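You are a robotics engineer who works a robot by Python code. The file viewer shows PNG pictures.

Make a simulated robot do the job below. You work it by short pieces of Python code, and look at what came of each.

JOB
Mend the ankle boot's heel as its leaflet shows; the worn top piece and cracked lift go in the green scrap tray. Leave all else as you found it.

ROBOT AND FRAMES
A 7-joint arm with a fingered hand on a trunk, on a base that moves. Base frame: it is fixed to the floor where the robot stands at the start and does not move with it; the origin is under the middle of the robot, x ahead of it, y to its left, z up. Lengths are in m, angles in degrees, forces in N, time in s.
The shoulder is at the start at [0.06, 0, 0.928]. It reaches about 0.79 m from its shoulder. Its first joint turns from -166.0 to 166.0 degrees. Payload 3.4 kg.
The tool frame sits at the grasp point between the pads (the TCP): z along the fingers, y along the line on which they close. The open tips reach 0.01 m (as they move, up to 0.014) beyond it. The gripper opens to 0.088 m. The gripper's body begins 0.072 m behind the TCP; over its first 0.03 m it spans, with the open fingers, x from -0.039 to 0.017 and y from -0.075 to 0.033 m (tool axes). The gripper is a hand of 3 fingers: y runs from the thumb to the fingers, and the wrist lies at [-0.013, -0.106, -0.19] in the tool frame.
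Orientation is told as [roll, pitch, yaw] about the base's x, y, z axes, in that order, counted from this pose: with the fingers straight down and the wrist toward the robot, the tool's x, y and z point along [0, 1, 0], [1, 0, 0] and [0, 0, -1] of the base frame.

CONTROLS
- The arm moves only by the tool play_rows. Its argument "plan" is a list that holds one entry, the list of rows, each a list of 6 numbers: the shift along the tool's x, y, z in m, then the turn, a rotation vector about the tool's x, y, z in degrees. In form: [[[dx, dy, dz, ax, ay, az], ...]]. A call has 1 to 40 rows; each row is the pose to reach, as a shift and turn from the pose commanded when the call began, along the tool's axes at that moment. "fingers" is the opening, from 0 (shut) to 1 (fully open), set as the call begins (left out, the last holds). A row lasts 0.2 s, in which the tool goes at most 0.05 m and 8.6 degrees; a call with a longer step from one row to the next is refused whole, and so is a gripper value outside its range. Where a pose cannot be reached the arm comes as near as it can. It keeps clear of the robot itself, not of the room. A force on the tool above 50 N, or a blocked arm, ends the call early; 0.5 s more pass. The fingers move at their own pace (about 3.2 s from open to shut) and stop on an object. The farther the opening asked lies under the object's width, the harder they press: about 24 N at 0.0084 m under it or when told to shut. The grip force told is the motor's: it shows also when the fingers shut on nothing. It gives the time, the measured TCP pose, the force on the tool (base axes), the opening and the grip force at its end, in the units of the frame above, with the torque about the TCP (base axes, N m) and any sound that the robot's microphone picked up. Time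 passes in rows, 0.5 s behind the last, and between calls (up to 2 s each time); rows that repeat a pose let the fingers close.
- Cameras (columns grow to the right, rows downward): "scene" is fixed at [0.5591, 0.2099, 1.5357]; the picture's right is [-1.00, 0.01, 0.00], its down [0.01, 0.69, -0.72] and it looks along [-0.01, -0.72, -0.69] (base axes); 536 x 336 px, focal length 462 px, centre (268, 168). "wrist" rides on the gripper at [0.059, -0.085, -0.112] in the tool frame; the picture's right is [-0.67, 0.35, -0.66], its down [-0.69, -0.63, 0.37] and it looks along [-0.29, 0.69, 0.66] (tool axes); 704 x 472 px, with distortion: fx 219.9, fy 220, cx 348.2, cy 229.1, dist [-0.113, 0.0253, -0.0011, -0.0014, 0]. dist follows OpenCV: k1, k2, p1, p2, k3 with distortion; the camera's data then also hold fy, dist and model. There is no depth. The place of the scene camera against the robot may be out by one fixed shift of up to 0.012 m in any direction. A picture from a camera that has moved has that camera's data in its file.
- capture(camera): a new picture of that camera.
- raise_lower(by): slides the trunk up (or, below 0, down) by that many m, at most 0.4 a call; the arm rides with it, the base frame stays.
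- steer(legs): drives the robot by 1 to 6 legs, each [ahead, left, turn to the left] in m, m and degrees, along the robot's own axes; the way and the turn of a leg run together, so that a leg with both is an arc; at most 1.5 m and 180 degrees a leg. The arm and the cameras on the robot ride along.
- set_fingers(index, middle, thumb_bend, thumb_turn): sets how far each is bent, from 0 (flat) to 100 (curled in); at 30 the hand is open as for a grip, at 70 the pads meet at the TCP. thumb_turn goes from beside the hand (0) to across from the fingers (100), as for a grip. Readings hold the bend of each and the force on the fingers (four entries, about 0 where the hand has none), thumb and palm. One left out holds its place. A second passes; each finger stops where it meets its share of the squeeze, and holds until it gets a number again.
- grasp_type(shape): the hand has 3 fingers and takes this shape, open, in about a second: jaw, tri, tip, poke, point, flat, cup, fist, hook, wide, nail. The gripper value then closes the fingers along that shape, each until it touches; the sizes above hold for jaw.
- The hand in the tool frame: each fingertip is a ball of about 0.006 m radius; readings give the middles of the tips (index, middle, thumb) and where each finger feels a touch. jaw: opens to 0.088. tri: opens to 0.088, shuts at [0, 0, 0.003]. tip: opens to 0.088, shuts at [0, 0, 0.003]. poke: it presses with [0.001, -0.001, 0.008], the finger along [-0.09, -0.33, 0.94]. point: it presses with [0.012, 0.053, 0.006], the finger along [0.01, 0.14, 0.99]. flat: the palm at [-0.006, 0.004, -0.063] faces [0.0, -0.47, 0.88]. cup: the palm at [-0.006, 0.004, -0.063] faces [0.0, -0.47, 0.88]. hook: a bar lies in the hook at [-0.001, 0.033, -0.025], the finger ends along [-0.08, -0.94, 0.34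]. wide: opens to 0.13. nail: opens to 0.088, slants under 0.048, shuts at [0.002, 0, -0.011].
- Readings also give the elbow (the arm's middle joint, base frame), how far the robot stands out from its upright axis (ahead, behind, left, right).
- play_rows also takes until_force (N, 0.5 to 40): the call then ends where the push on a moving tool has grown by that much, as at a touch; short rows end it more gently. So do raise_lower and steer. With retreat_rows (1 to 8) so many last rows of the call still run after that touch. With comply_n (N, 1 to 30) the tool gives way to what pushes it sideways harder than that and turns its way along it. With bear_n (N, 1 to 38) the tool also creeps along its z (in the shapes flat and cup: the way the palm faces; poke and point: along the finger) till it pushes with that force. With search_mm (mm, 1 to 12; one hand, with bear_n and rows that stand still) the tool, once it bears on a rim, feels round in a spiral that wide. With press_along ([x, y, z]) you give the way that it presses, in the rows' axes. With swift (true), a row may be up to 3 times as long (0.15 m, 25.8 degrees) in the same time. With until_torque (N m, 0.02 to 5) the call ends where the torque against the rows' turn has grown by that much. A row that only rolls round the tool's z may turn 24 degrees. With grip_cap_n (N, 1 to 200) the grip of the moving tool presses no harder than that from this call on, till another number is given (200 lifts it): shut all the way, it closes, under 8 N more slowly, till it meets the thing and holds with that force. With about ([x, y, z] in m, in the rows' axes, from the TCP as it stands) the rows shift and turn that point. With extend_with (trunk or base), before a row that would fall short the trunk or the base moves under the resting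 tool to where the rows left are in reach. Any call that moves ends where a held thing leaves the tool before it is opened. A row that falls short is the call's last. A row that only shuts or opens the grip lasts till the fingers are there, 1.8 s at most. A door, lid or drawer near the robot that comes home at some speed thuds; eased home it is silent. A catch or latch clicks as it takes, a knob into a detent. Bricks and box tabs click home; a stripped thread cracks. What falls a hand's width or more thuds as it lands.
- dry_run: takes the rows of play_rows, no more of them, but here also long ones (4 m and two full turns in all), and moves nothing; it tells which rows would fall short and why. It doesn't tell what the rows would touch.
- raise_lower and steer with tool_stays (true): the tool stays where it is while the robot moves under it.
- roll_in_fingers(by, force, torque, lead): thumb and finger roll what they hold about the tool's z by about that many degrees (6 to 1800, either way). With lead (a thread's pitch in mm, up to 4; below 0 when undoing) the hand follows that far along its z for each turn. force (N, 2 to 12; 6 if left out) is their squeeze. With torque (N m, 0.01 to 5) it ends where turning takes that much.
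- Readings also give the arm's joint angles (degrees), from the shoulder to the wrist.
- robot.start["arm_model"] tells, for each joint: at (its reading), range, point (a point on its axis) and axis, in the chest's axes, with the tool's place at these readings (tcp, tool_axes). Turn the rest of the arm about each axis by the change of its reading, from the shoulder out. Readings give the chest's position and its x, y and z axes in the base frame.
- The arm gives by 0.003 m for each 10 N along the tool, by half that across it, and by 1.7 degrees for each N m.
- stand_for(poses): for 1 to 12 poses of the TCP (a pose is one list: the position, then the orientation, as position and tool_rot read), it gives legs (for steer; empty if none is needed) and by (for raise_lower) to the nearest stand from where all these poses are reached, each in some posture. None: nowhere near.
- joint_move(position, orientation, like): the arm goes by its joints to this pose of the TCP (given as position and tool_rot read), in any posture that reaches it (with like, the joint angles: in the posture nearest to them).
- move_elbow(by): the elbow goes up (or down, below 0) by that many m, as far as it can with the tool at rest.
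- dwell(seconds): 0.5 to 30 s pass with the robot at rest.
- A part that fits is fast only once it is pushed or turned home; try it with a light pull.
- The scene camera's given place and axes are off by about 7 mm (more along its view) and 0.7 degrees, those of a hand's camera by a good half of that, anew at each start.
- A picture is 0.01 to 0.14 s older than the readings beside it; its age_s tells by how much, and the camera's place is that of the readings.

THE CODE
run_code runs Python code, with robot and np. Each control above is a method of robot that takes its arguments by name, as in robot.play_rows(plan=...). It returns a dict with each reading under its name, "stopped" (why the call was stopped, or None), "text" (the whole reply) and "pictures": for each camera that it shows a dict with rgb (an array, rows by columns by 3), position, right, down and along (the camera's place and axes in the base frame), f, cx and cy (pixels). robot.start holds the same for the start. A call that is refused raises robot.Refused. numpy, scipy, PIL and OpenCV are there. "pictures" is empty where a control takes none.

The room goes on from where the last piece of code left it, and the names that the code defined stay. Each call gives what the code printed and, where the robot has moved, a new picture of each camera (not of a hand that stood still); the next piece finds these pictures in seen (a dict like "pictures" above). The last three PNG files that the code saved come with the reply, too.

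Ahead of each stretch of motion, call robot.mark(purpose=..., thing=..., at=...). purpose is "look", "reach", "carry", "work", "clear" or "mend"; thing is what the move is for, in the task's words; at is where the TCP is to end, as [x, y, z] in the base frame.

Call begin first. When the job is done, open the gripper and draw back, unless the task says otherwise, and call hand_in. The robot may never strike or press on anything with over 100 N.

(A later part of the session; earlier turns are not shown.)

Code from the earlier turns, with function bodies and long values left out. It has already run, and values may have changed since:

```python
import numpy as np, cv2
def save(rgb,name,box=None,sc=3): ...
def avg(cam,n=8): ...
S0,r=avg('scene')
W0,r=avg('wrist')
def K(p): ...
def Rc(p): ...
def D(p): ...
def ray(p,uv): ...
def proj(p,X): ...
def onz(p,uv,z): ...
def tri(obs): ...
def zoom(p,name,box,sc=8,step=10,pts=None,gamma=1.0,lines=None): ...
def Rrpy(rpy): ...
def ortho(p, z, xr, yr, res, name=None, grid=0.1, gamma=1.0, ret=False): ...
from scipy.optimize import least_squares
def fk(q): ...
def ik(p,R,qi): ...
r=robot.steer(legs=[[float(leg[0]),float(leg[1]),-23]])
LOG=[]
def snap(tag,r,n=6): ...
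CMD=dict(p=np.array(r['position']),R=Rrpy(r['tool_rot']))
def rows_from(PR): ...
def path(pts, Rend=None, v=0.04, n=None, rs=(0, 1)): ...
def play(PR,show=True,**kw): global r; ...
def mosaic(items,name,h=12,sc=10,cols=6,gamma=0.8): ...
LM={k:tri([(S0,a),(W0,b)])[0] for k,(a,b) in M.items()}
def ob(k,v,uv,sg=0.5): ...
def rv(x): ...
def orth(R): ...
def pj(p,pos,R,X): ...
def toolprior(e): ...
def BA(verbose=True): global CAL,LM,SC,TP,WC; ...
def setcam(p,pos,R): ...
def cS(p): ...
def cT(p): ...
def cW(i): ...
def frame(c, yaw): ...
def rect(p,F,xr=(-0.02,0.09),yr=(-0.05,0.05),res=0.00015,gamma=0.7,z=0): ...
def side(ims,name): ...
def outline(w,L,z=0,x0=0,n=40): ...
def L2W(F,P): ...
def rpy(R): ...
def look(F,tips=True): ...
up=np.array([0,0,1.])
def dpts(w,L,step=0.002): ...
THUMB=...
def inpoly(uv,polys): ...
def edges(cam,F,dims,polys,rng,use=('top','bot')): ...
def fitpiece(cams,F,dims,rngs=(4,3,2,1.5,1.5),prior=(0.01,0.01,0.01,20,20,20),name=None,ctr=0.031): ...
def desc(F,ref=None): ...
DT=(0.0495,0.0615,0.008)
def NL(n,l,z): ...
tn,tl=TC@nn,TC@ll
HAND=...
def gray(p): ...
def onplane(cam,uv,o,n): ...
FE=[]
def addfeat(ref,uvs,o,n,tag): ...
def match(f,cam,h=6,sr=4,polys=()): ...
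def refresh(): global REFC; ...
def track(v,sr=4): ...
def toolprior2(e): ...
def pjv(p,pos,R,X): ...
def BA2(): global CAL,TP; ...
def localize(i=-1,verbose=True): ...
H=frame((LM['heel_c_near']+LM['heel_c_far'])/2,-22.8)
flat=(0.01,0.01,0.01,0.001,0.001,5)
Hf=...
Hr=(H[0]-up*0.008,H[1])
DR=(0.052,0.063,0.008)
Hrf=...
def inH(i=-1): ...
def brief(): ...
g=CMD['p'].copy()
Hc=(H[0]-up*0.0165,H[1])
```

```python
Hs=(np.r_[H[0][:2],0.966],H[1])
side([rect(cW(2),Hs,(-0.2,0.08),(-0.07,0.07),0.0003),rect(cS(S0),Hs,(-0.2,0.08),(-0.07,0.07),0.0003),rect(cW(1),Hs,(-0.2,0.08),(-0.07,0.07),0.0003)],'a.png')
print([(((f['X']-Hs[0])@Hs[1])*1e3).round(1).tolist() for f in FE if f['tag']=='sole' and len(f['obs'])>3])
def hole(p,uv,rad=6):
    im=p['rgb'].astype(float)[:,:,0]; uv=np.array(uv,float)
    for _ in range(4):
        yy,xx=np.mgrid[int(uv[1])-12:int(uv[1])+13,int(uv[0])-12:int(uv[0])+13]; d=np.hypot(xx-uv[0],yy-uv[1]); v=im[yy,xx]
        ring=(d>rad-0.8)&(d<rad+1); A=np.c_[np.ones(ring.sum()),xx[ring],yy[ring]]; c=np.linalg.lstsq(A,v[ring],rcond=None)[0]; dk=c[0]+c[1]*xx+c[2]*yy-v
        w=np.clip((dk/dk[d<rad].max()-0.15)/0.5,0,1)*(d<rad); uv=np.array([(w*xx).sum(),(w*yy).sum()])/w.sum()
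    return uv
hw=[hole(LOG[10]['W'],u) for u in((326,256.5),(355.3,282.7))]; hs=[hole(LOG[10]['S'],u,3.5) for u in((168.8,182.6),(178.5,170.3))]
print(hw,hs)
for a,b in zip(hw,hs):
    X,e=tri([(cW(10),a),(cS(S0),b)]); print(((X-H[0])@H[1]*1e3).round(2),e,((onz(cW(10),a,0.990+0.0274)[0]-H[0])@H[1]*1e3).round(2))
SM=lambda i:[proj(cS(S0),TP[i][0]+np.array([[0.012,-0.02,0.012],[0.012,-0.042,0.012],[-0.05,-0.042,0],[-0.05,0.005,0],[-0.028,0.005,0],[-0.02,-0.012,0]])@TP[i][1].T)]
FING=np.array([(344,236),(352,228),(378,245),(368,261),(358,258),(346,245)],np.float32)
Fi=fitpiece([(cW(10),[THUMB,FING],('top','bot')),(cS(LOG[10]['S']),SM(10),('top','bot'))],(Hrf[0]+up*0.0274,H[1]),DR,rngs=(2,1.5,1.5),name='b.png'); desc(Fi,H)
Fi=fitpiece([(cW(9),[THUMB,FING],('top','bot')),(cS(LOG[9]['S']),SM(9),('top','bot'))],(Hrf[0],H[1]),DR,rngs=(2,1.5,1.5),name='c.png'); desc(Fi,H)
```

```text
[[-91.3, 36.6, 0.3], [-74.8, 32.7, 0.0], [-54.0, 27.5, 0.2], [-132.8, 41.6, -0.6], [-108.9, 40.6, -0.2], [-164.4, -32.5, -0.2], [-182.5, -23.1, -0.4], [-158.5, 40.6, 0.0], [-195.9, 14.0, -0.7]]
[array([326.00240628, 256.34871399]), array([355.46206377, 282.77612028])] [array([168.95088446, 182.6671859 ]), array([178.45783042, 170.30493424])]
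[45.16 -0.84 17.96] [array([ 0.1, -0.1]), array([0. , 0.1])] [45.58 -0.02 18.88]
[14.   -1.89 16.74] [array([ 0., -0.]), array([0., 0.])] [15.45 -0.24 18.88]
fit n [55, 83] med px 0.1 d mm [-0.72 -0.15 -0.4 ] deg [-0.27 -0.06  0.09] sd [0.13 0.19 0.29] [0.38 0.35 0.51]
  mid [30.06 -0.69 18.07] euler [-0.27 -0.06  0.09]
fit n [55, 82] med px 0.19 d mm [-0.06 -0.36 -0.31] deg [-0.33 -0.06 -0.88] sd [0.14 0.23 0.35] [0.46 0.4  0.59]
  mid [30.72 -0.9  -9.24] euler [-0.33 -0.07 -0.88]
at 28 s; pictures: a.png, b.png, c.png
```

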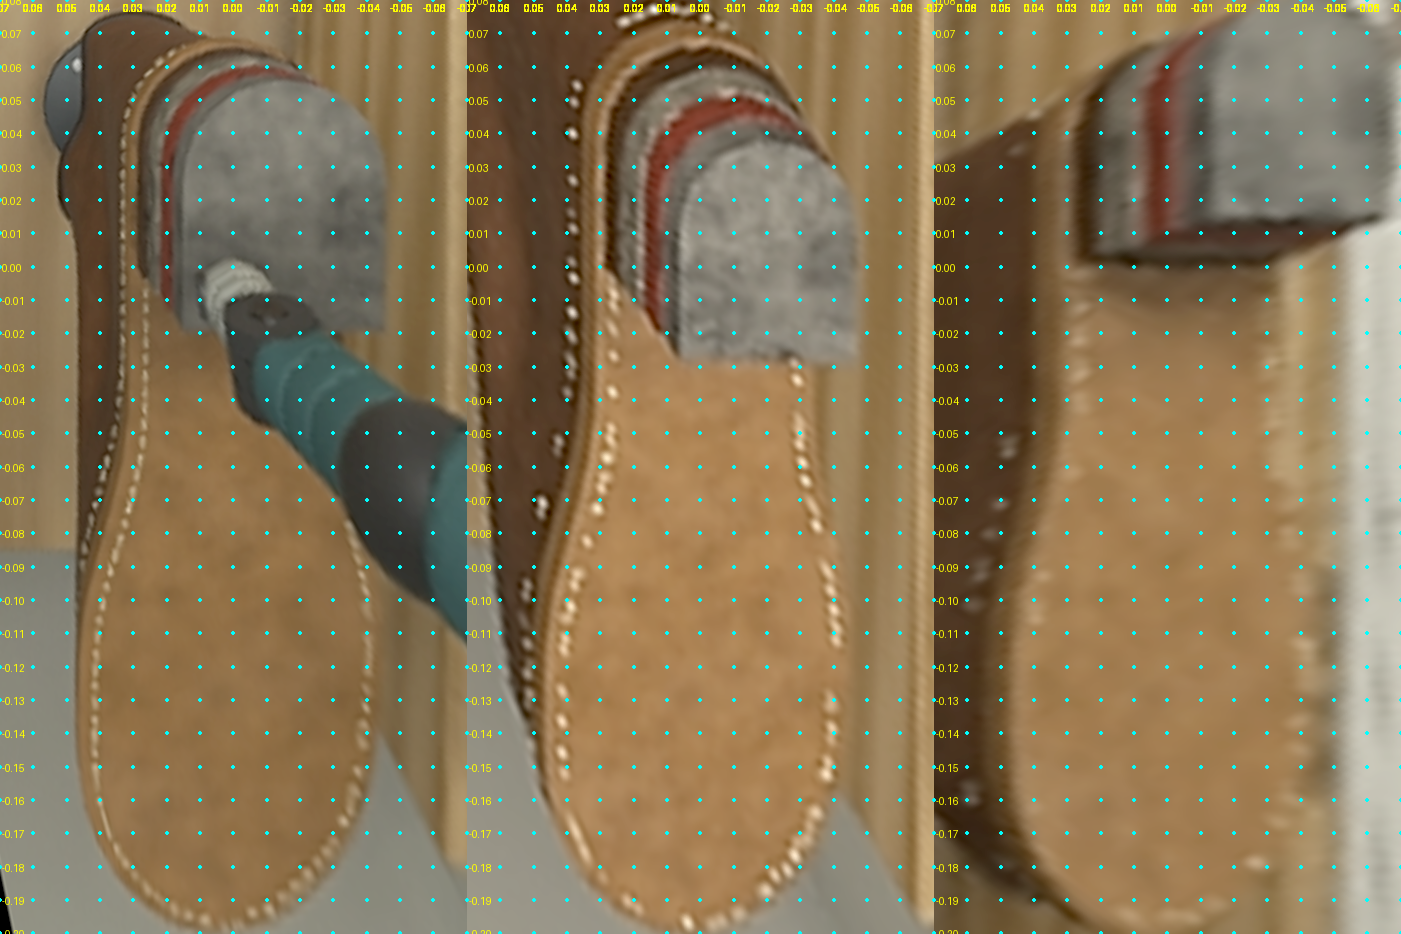

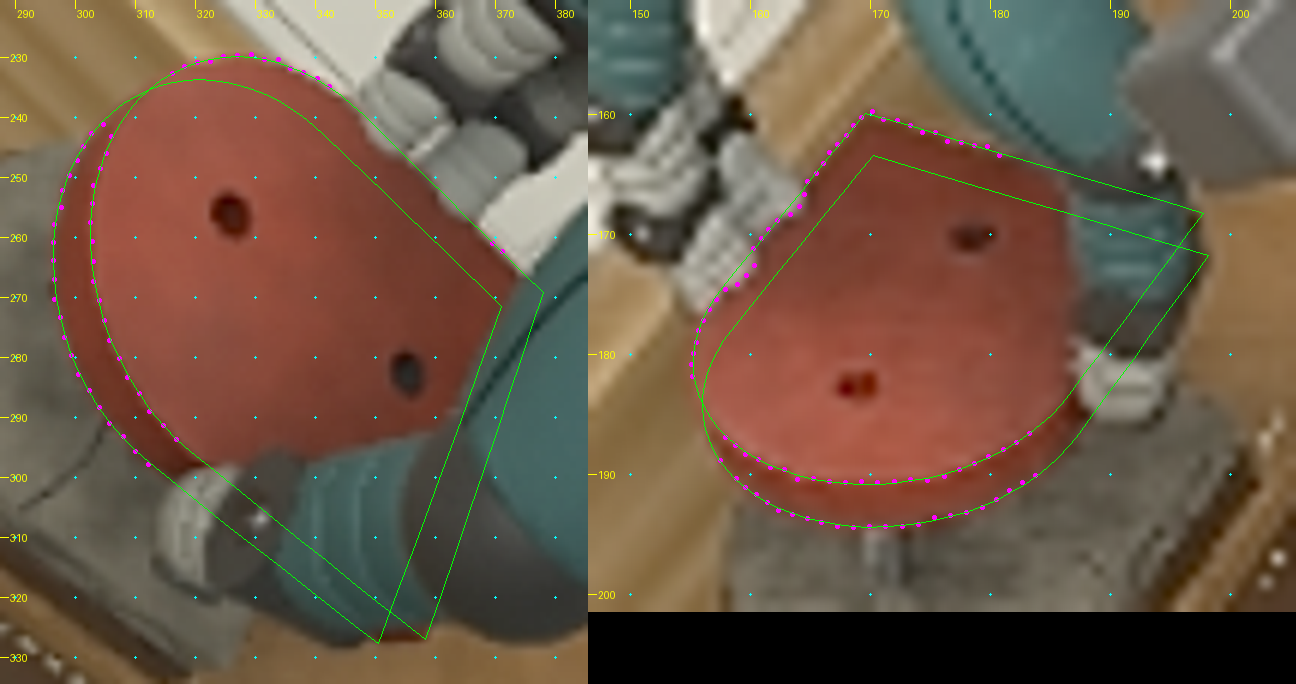

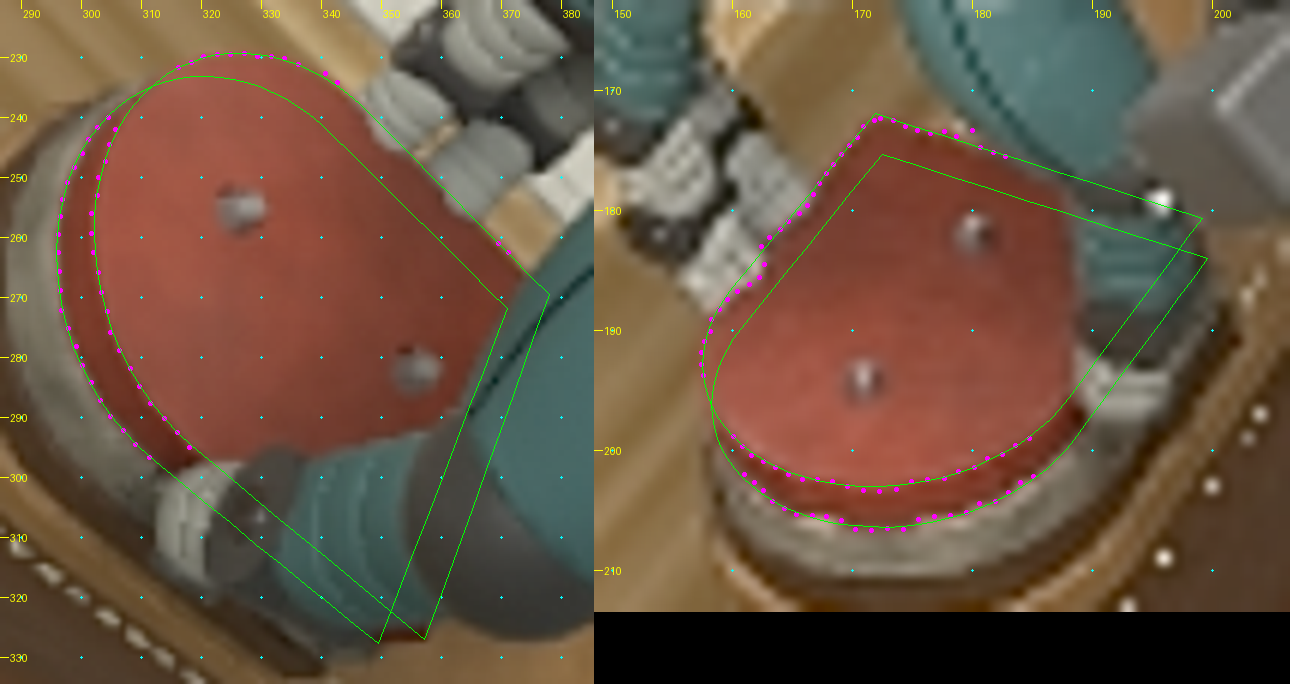

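```python
def rebase(): CMD['p'],CMD['R']=TP[-1][0].copy(),TP[-1][1].copy()
def Hp(x,y,z): return np.r_[L2W(H,[x,y,0])[0][:2],z]
rebase()
dst=Hp(-0.11,0,0.982)
robot.mark(purpose='carry',thing='red lift, parked on the sole',at=Hp(-0.11,0,0.9745).round(4).tolist())
play(path([Hp(-0.10,0,1.02),dst],v=0.035),show=False); brief()
if not r['stopped']:
    play([(dst-up*z/1000,CMD['R']) for z in (3,5,6.5,8,9.5,11)],until_force=2.5,show=False); brief()
snap('park_red',r); localize(); print(inH()); Hpk=(Hp(-0.139,0,0.974),H[1]); look(Hpk)
```

```text
{'t': 30.4, 'stopped': None, 'position': [0.6317, -0.4503, 0.981], 'force': [-0.1, -0.1, 0.5], 'mean force': None, 'ft_torque': [-0.04, -0.01, 0.02], 'grip_width': 0.0411, 'grip_force': 24.6, 'finger forces': [15.0, 8.8, 0.1, 0.0, 23.9, 0.0], 'touch': [[0.0048, 0.0256, 0.0033], [-0.0089, 0.026, 0.0032], [-0.0021, -0.0255, 0.0033]], 'heard': None, 'joint angles': [29.0, 31.2, 5.1, 58.3, 14.9, 57.5, -29.7]}
{'t': 32.1, 'stopped': "stopped in row 6: the force on the tool changed by as much as was asked; the commanded pose now lies on the row's line, as far along as the tool got", 'position': [0.6326, -0.4503, 0.9757], 'force': [0.6, 0.1, 0.9], 'mean force': None, 'ft_torque': [-0.06, 0.01, 0.01], 'grip_width': 0.0411, 'grip_force': 24.0, 'finger forces': [15.3, 9.5, 0.1, 0.0, 23.3, 0.1], 'touch': [[0.0047, 0.0258, 0.0033], [-0.0087, 0.026, 0.004], [-0.0002, -0.0259, 0.0032]], 'heard': None, 'joint angles': [29.1, 31.0, 5.2, 59.7, 15.0, 56.2, -30.0]}
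loc 11 [ 0.6325 -0.45    0.9747] [  0.17  -0.24 -23.06] n 20 res 0.07 vs reading [-0.6  0.8 -1. ]
[-109.3    -0.61  -23.79]
tool [ 0.6325 -0.45    0.9747] [  0.17  -0.24 -23.06] tips in piece frame [[0.0342, -0.0294, -0.0016], [0.0189, -0.0294, -0.0022], [0.0309, 0.0299, -0.002]]
at 32 s; pictures: scene, wrist, a.png, b.png, c.png
```

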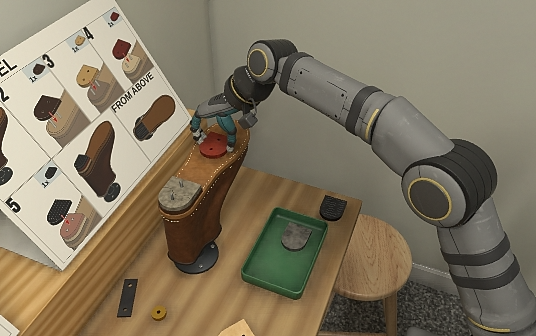

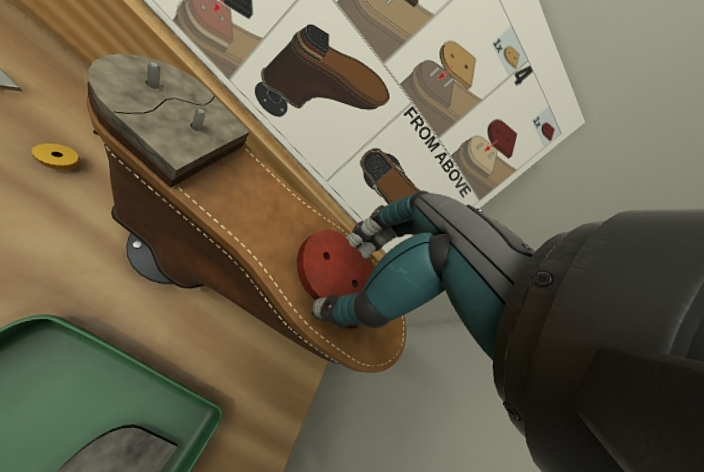

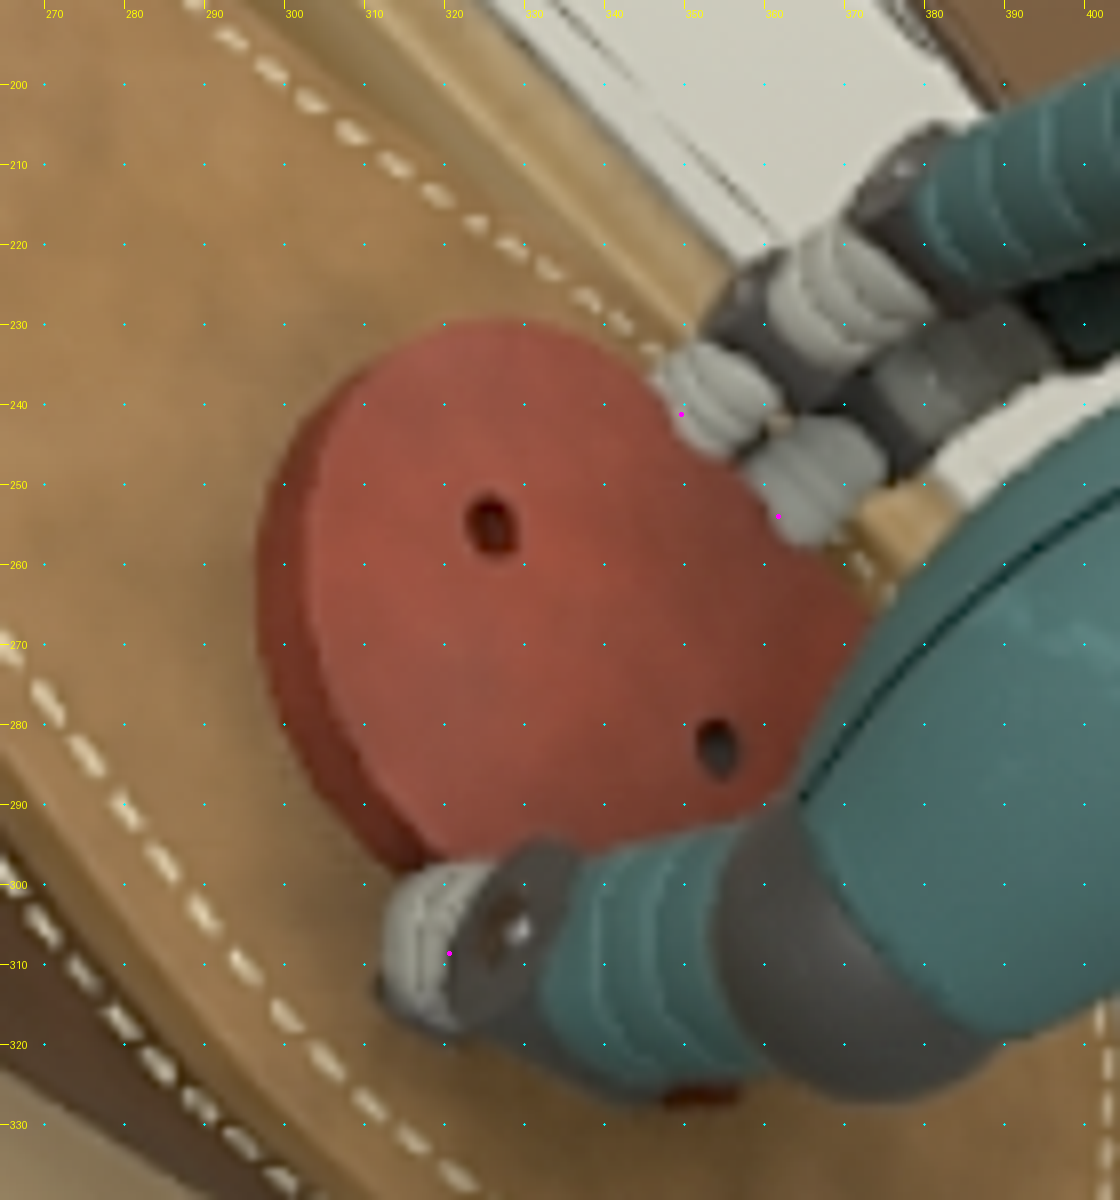

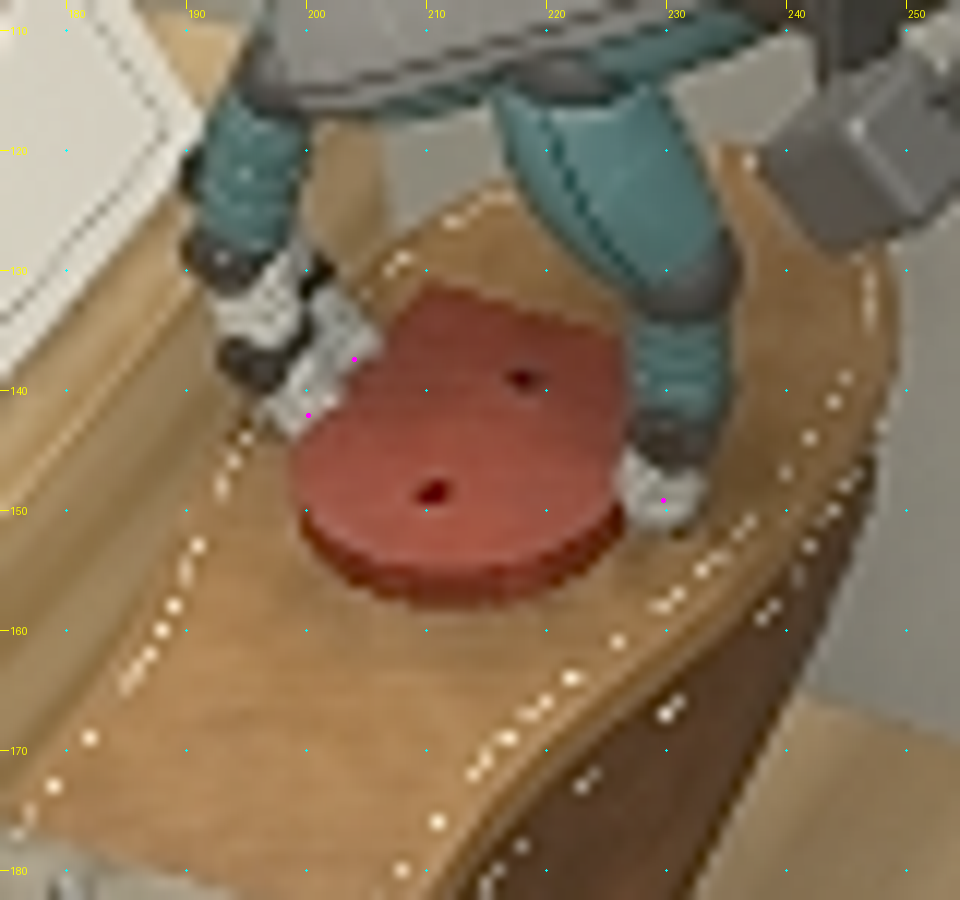

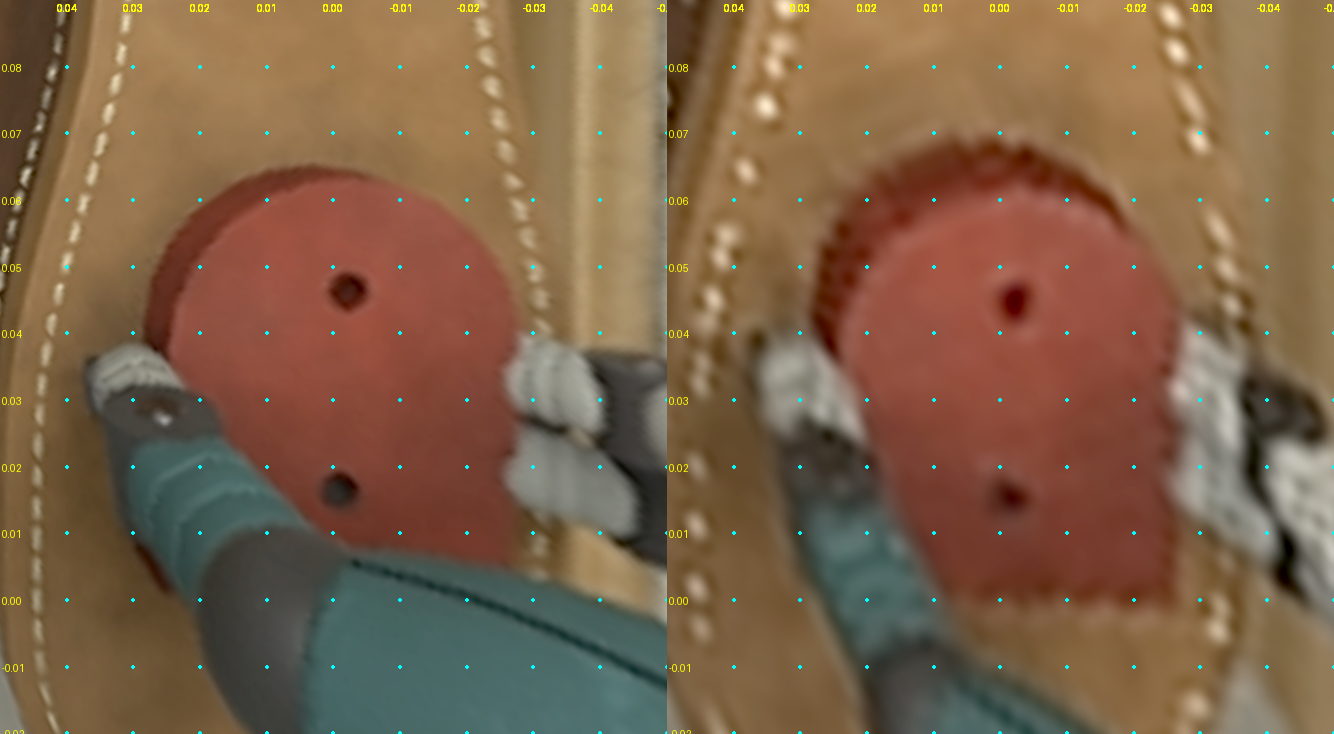

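```python
rebase()
robot.mark(purpose='clear',thing='red lift',at=CMD['p'].round(4).tolist())
play([(CMD['p'],CMD['R'])]*2,fingers=0.77,show=False); brief()
snap('released_red',r); localize()
G=Hp(0.0292,0,0.9812)
if r['grip_width']>0.06:
    robot.mark(purpose='reach',thing='cracked lift',at=G.round(4).tolist())
    play(path([CMD['p']+up*0.04,G+up*0.035,G],Rrpy([0,0,-22.9]),v=0.03),show=False); brief()
    snap('at_crack',r); localize(); print(inH()); look(Hc)
```

```text
{'t': 33.9, 'stopped': None, 'position': [0.6325, -0.4504, 0.9757], 'force': [0.4, -0.6, 1.0], 'mean force': [0.08, -0.2, 0.84], 'ft_torque': [-0.02, -0.05, 0.02], 'grip_width': 0.0692, 'grip_force': 0.0, 'finger forces': [0.0, 1.0, 0.0, 0.0, 0.0, 0.0], 'touch': [None, [-0.0073, 0.0426, 0.0101], None], 'heard': None, 'joint angles': [29.1, 31.0, 5.2, 59.8, 15.0, 56.2, -30.0]}
loc 12 [ 0.6324 -0.45    0.9749] [  0.16  -0.22 -23.12] n 20 res 0.09 vs reading [-0.6  0.9 -0.8]
{'t': 36.2, 'stopped': None, 'position': [0.6847, -0.3216, 0.982], 'force': [0.2, -0.2, -0.4], 'mean force': None, 'ft_torque': [-0.01, -0.01, -0.02], 'grip_width': 0.0686, 'grip_force': 0.2, 'finger forces': [0.0, 0.1, 0.1, 0.0, 0.0, 0.0], 'touch': None, 'heard': None, 'joint angles': [12.9, 19.0, 4.7, 75.7, 5.2, 48.8, -11.1]}
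loc 13 [ 0.6841 -0.3224  0.983 ] [  0.1   -0.06 -23.14] n 59 res 0.03 vs reading [-0.8 -0.3  0.8]
[ 28.34   1.24 -15.54]
tool [ 0.6841 -0.3224  0.983 ] [  0.1   -0.06 -23.14] tips in piece frame [[0.0329, -0.0388, -0.0035], [0.018, -0.0382, -0.0023], [0.0283, 0.0413, -0.0021]]
at 36 s; pictures: scene, wrist, a.png, b.png, c.png
```

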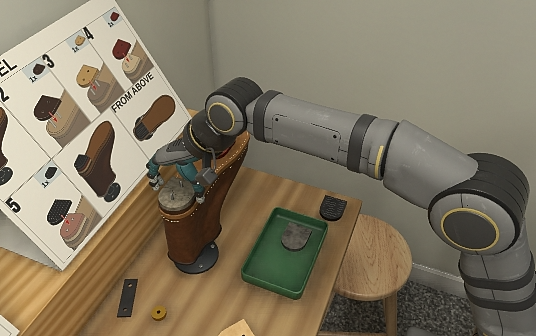

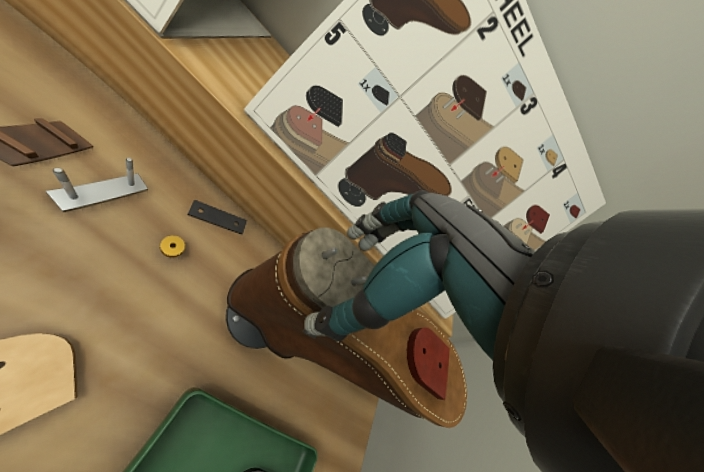

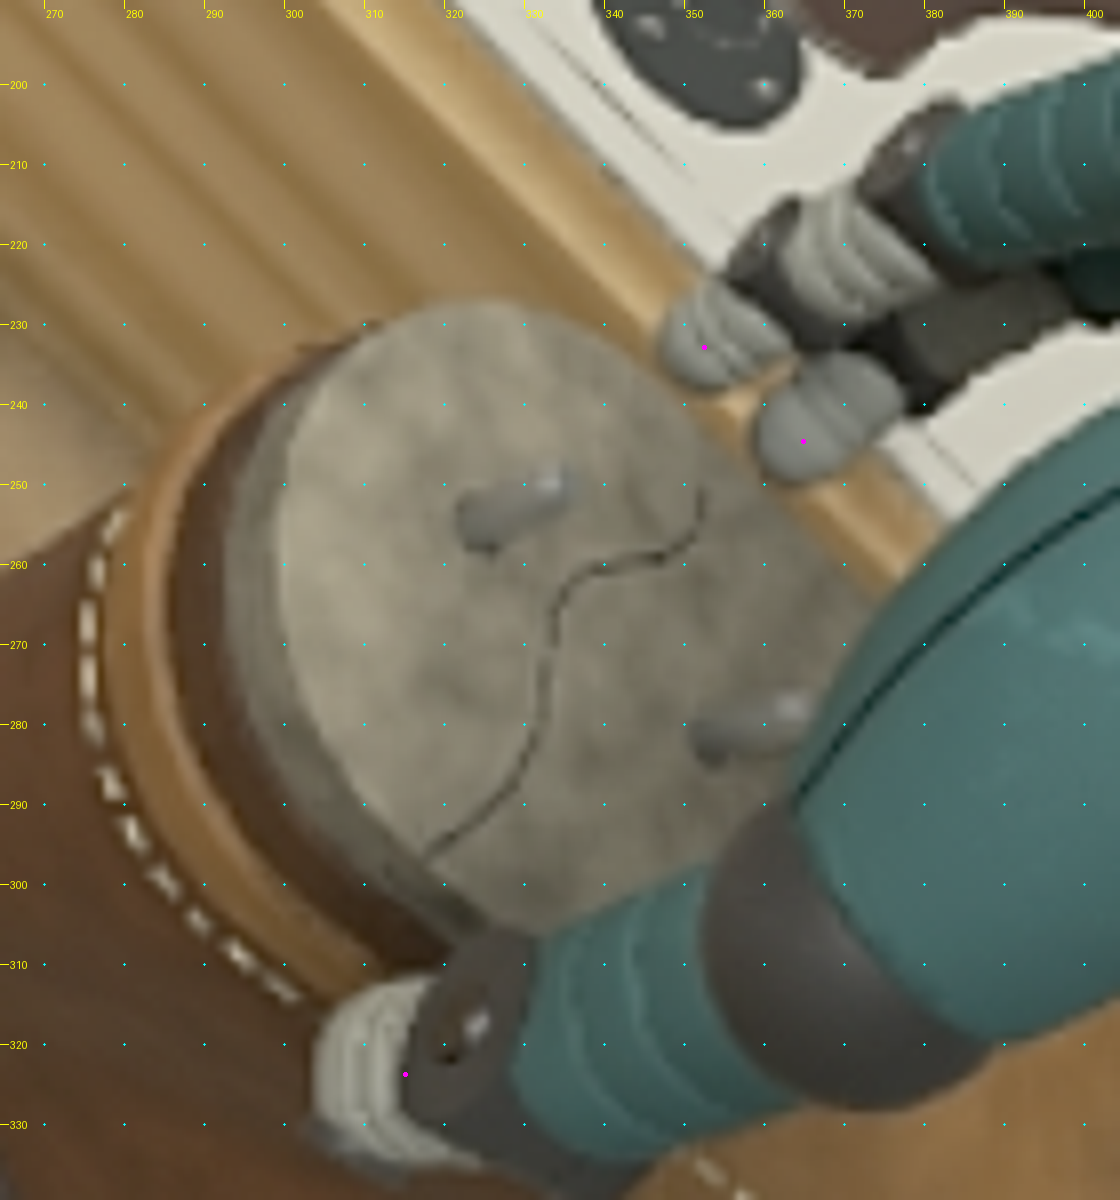

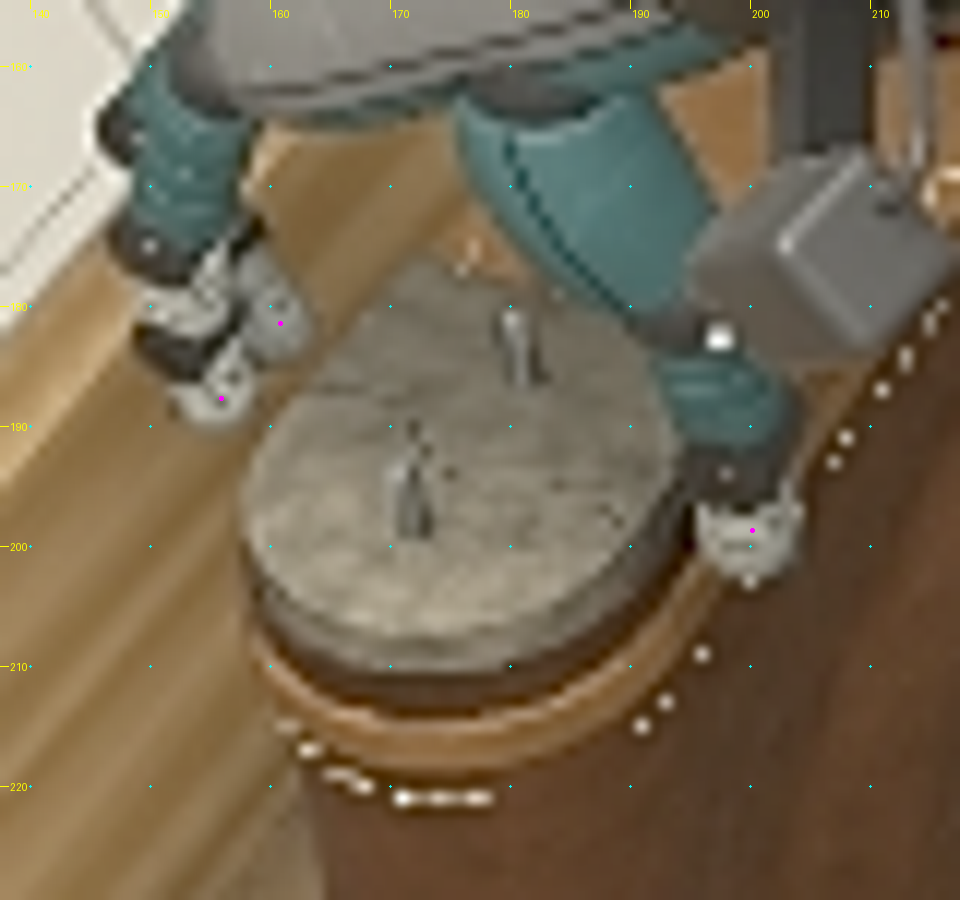

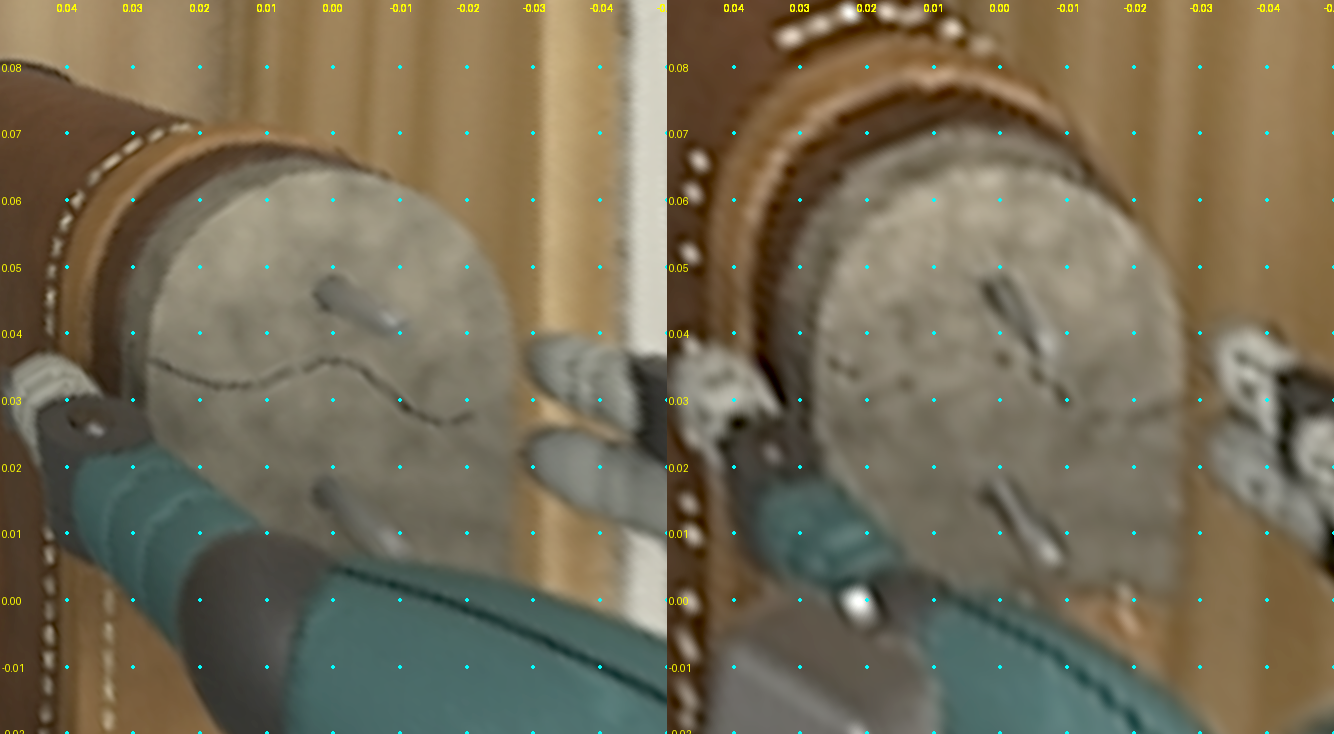

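```python
rebase(); g=Hp(0.029,-0.0001,0.9810)
play([(g,CMD['R'])]*6,fingers=0.38,show=False); brief()
snap('grip_crack',r); localize(); print(inH())
if r['grip_force']>18 and 0.9803<TP[-1][0][2]<0.9825:
    robot.mark(purpose='work',thing='cracked lift (pull off the pins)',at=(g+up*0.036).round(4).tolist())
    play([(g+up*z/1000,CMD['R']) for z in (0.7,1.5,2.5,3.5,5,7,9.5,12,15,18,22,27,33,36)],show=False); brief(); print(r['text'][-60:])
    snap('pulled_crack',r); localize(); print(inH())
Hd=(Hp(0,0,0.974),H[1]); look(Hd)
```

```text
{'t': 37.5, 'stopped': None, 'position': [0.6862, -0.324, 0.9809], 'force': [-0.1, 1.4, 0.5], 'mean force': [-0.11, 0.05, 0.92], 'ft_torque': [-0.01, -0.01, -0.02], 'grip_width': 0.0457, 'grip_force': 23.9, 'finger forces': [13.6, 9.3, 0.0, 0.1, 23.5, 0.1], 'touch': [[0.0055, 0.0264, 0.0031], [-0.0084, 0.0278, 0.0041], [0.0006, -0.0281, 0.0026]], 'heard': None, 'joint angles': [12.8, 19.5, 4.7, 75.4, 5.2, 48.6, -11.0]}
loc 14 [ 0.6858 -0.3227  0.981 ] [  0.11  -0.05 -23.1 ] n 62 res 0.03 vs reading [ 0.2  0.4 -0.3]
[ 28.75  -0.46 -17.55]
{'t': 40.8, 'stopped': None, 'position': [0.6869, -0.3221, 1.0166], 'force': [-0.4, -0.4, -0.5], 'mean force': None, 'ft_torque': [0.02, -0.05, -0.01], 'grip_width': 0.0446, 'grip_force': 24.0, 'finger forces': [14.4, 9.0, 0.0, 0.1, 23.3, 0.0], 'touch': [[0.0041, 0.0271, 0.0031], [-0.0107, 0.027, 0.0037], [0.0001, -0.0281, 0.0031]], 'heard': None, 'joint angles': [12.3, 20.3, 4.4, 67.7, 4.5, 55.5, -9.9]}
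936, 0.0001], [0.3936, 0.9193, -0.0004], [0.0, 0.0004, 1.0]]
loc 15 [ 0.6866 -0.3222  1.0164] [  0.11  -0.05 -23.15] n 67 res 0.03 vs reading [ 0.2 -0.2 -0.5]
[29.53 -0.99 17.87]
tool [ 0.6866 -0.3222  1.0164] [  0.11  -0.05 -23.15] tips in piece frame [[0.0334, -0.0314, 0.0391], [0.0191, -0.0307, 0.0394], [0.029, 0.0302, 0.0392]]
at 41 s; pictures: scene, wrist, a.png, b.png, c.png
```

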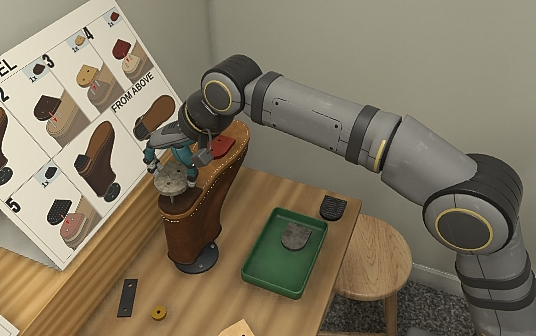

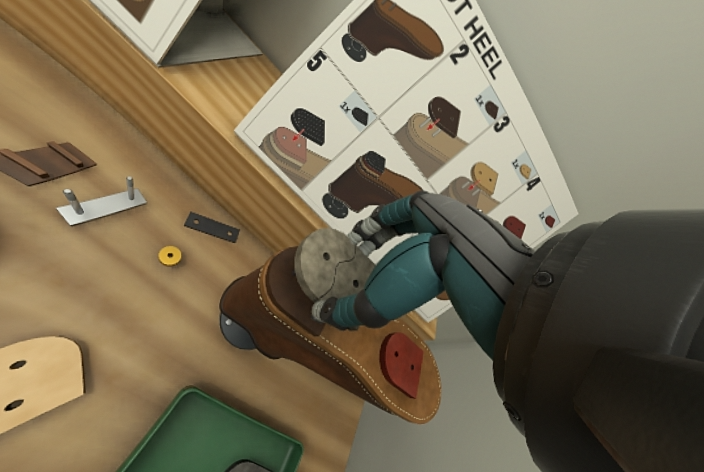

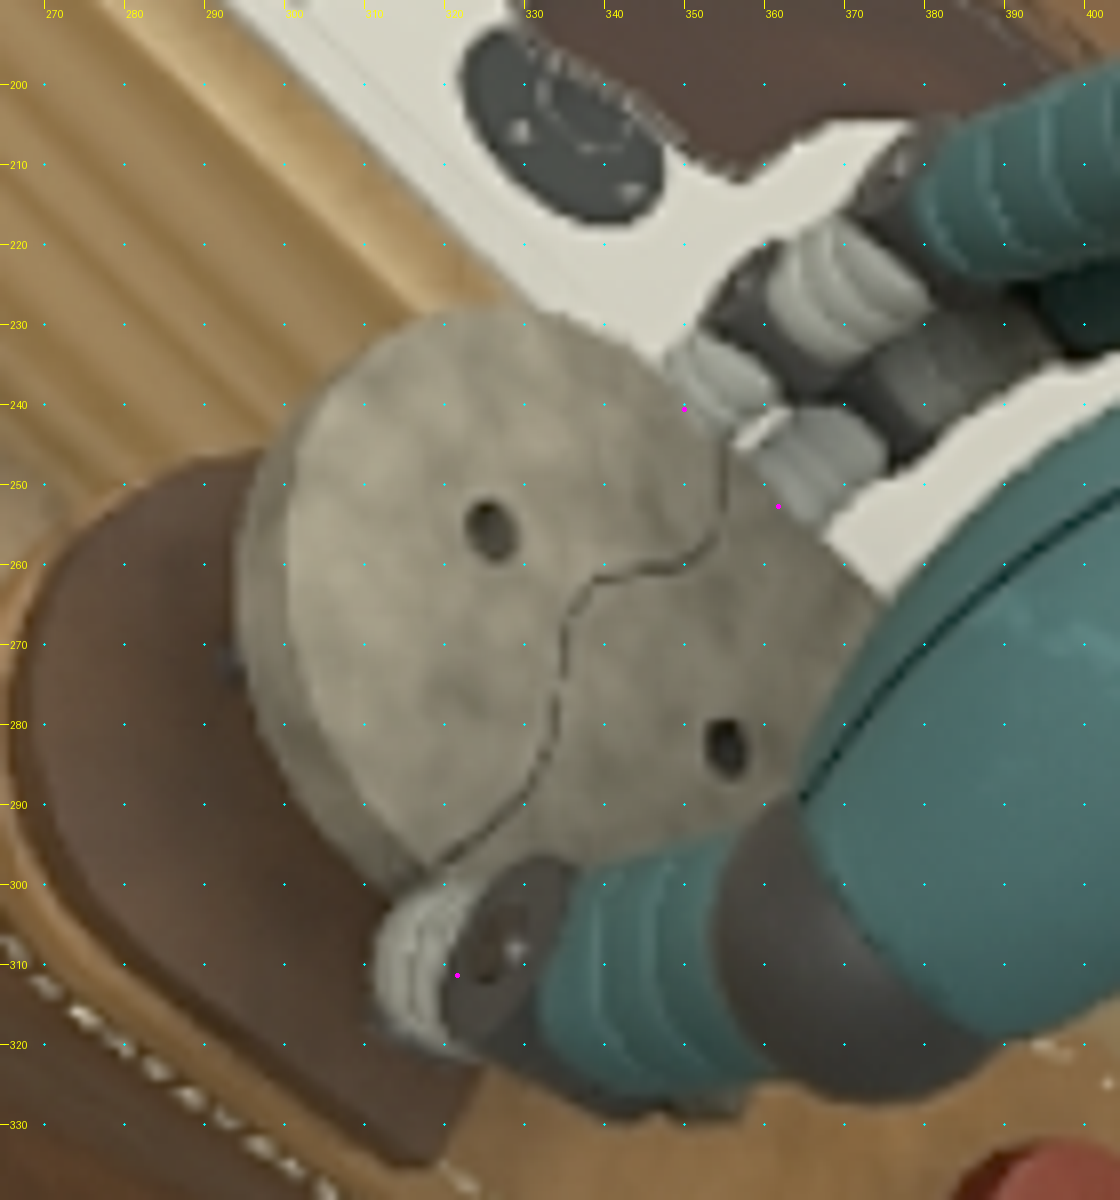

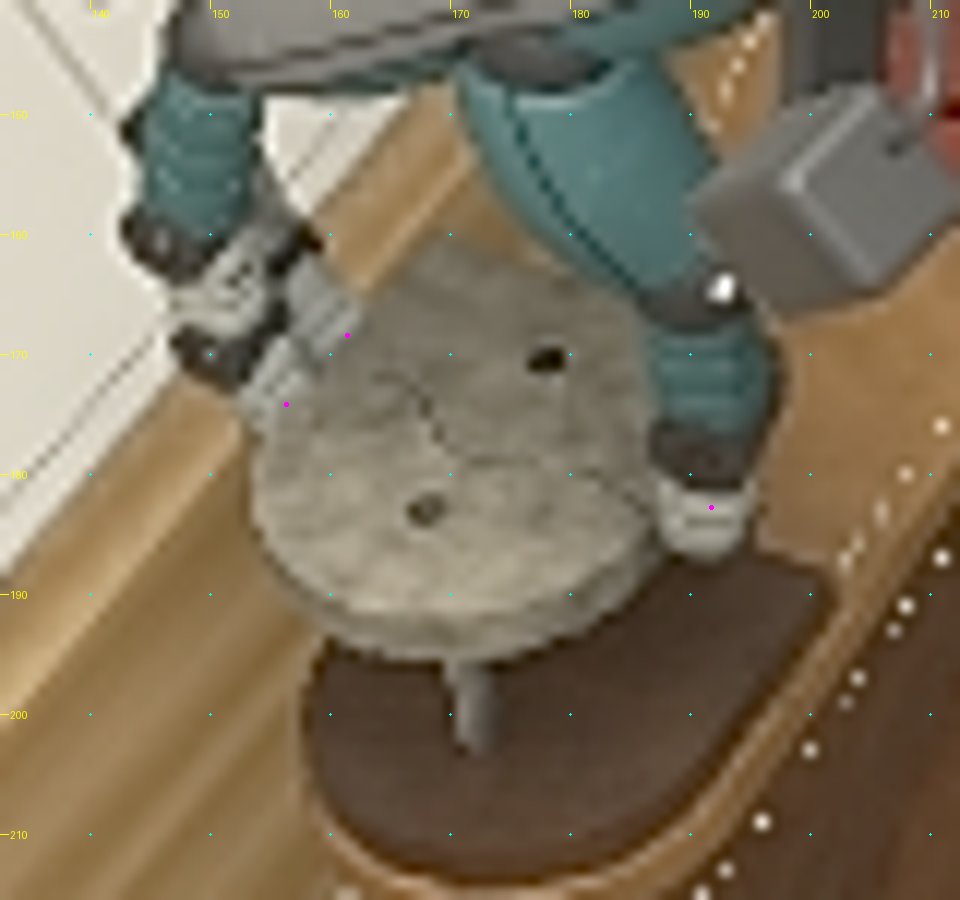

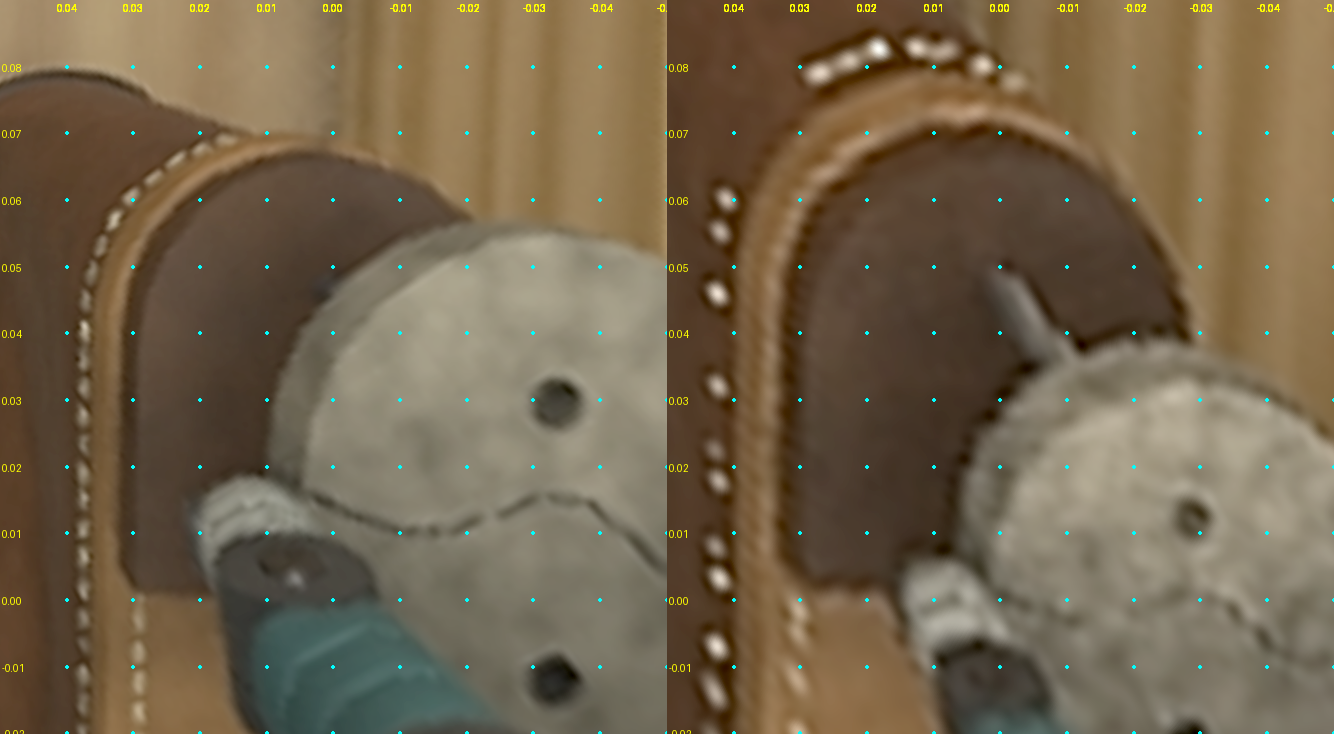

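```python
rebase()
dst=NL(tn-0.002,tl+0.037,0.802)
PR=path([NL(0.62,-0.045,1.04),NL(tn-0.002,tl+0.037,0.93),dst],Rrpy([0,0,-23]),v=0.042)
d=robot.dry_run(plan=[rows_from(PR)]); print(d['text'])
if 'every row' in d['text']:
    robot.mark(purpose='carry',thing='cracked lift to the green scrap tray',at=(dst-up*0.008).round(4).tolist())
    play(PR,show=False); brief()
    if not r['stopped']:
        play([(dst-up*z/1000,CMD['R']) for z in (3,5.5,7.5,9,10.5,12,13.5)],until_force=2.5,show=False); brief()
    snap('tray2',r); localize()
Ft=frame([0.5665,-0.1765,0.7895],-58.5)
side([rect(cW(i),Ft,res=0.0002) for i in(1,15,-1)],'a.png')
zoom(LOG[-1]['S'],'b.png',(145,120,255,225),10,gamma=0.7)
```

```text
every row is in reach
fingertips at the last pose, as now bent (base frame): [[0.54, -0.314, 0.799], [0.535, -0.327, 0.799], [0.483, -0.294, 0.799]]
{'t': 43.8, 'stopped': None, 'position': [0.5096, -0.307, 0.8014], 'force': [-0.1, -0.1, 0.0], 'mean force': None, 'ft_torque': [0.05, 0.02, -0.02], 'grip_width': 0.0437, 'grip_force': 23.8, 'finger forces': [13.7, 9.4, 0.1, 0.1, 23.1, 0.0], 'touch': [[0.004, 0.0267, 0.0034], [-0.0102, 0.0267, 0.003], [-0.0001, -0.0286, 0.0024]], 'heard': None, 'joint angles': [14.7, 1.9, -11.0, 133.1, 54.8, 19.1, -74.7]}
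{'t': 45.5, 'stopped': "stopped in row 6: the force on the tool changed by as much as was asked; the commanded pose now lies on the row's line, as far along as the tool got", 'position': [0.5105, -0.3058, 0.7948], 'force': [-0.1, -0.5, 0.5], 'mean force': None, 'ft_torque': [0.0, -0.01, -0.03], 'grip_width': 0.0437, 'grip_force': 23.5, 'finger forces': [14.7, 9.1, 0.0, 0.0, 23.1, 0.0], 'touch': [[0.0034, 0.027, 0.005], [-0.0094, 0.0272, 0.0031], [0.0014, -0.0281, 0.0021]], 'heard': None, 'joint angles': [14.9, 3.0, -10.6, 133.6, 59.4, 18.1, -79.1]}
few features 1
at 45 s; pictures: scene, wrist, a.png, b.png
```

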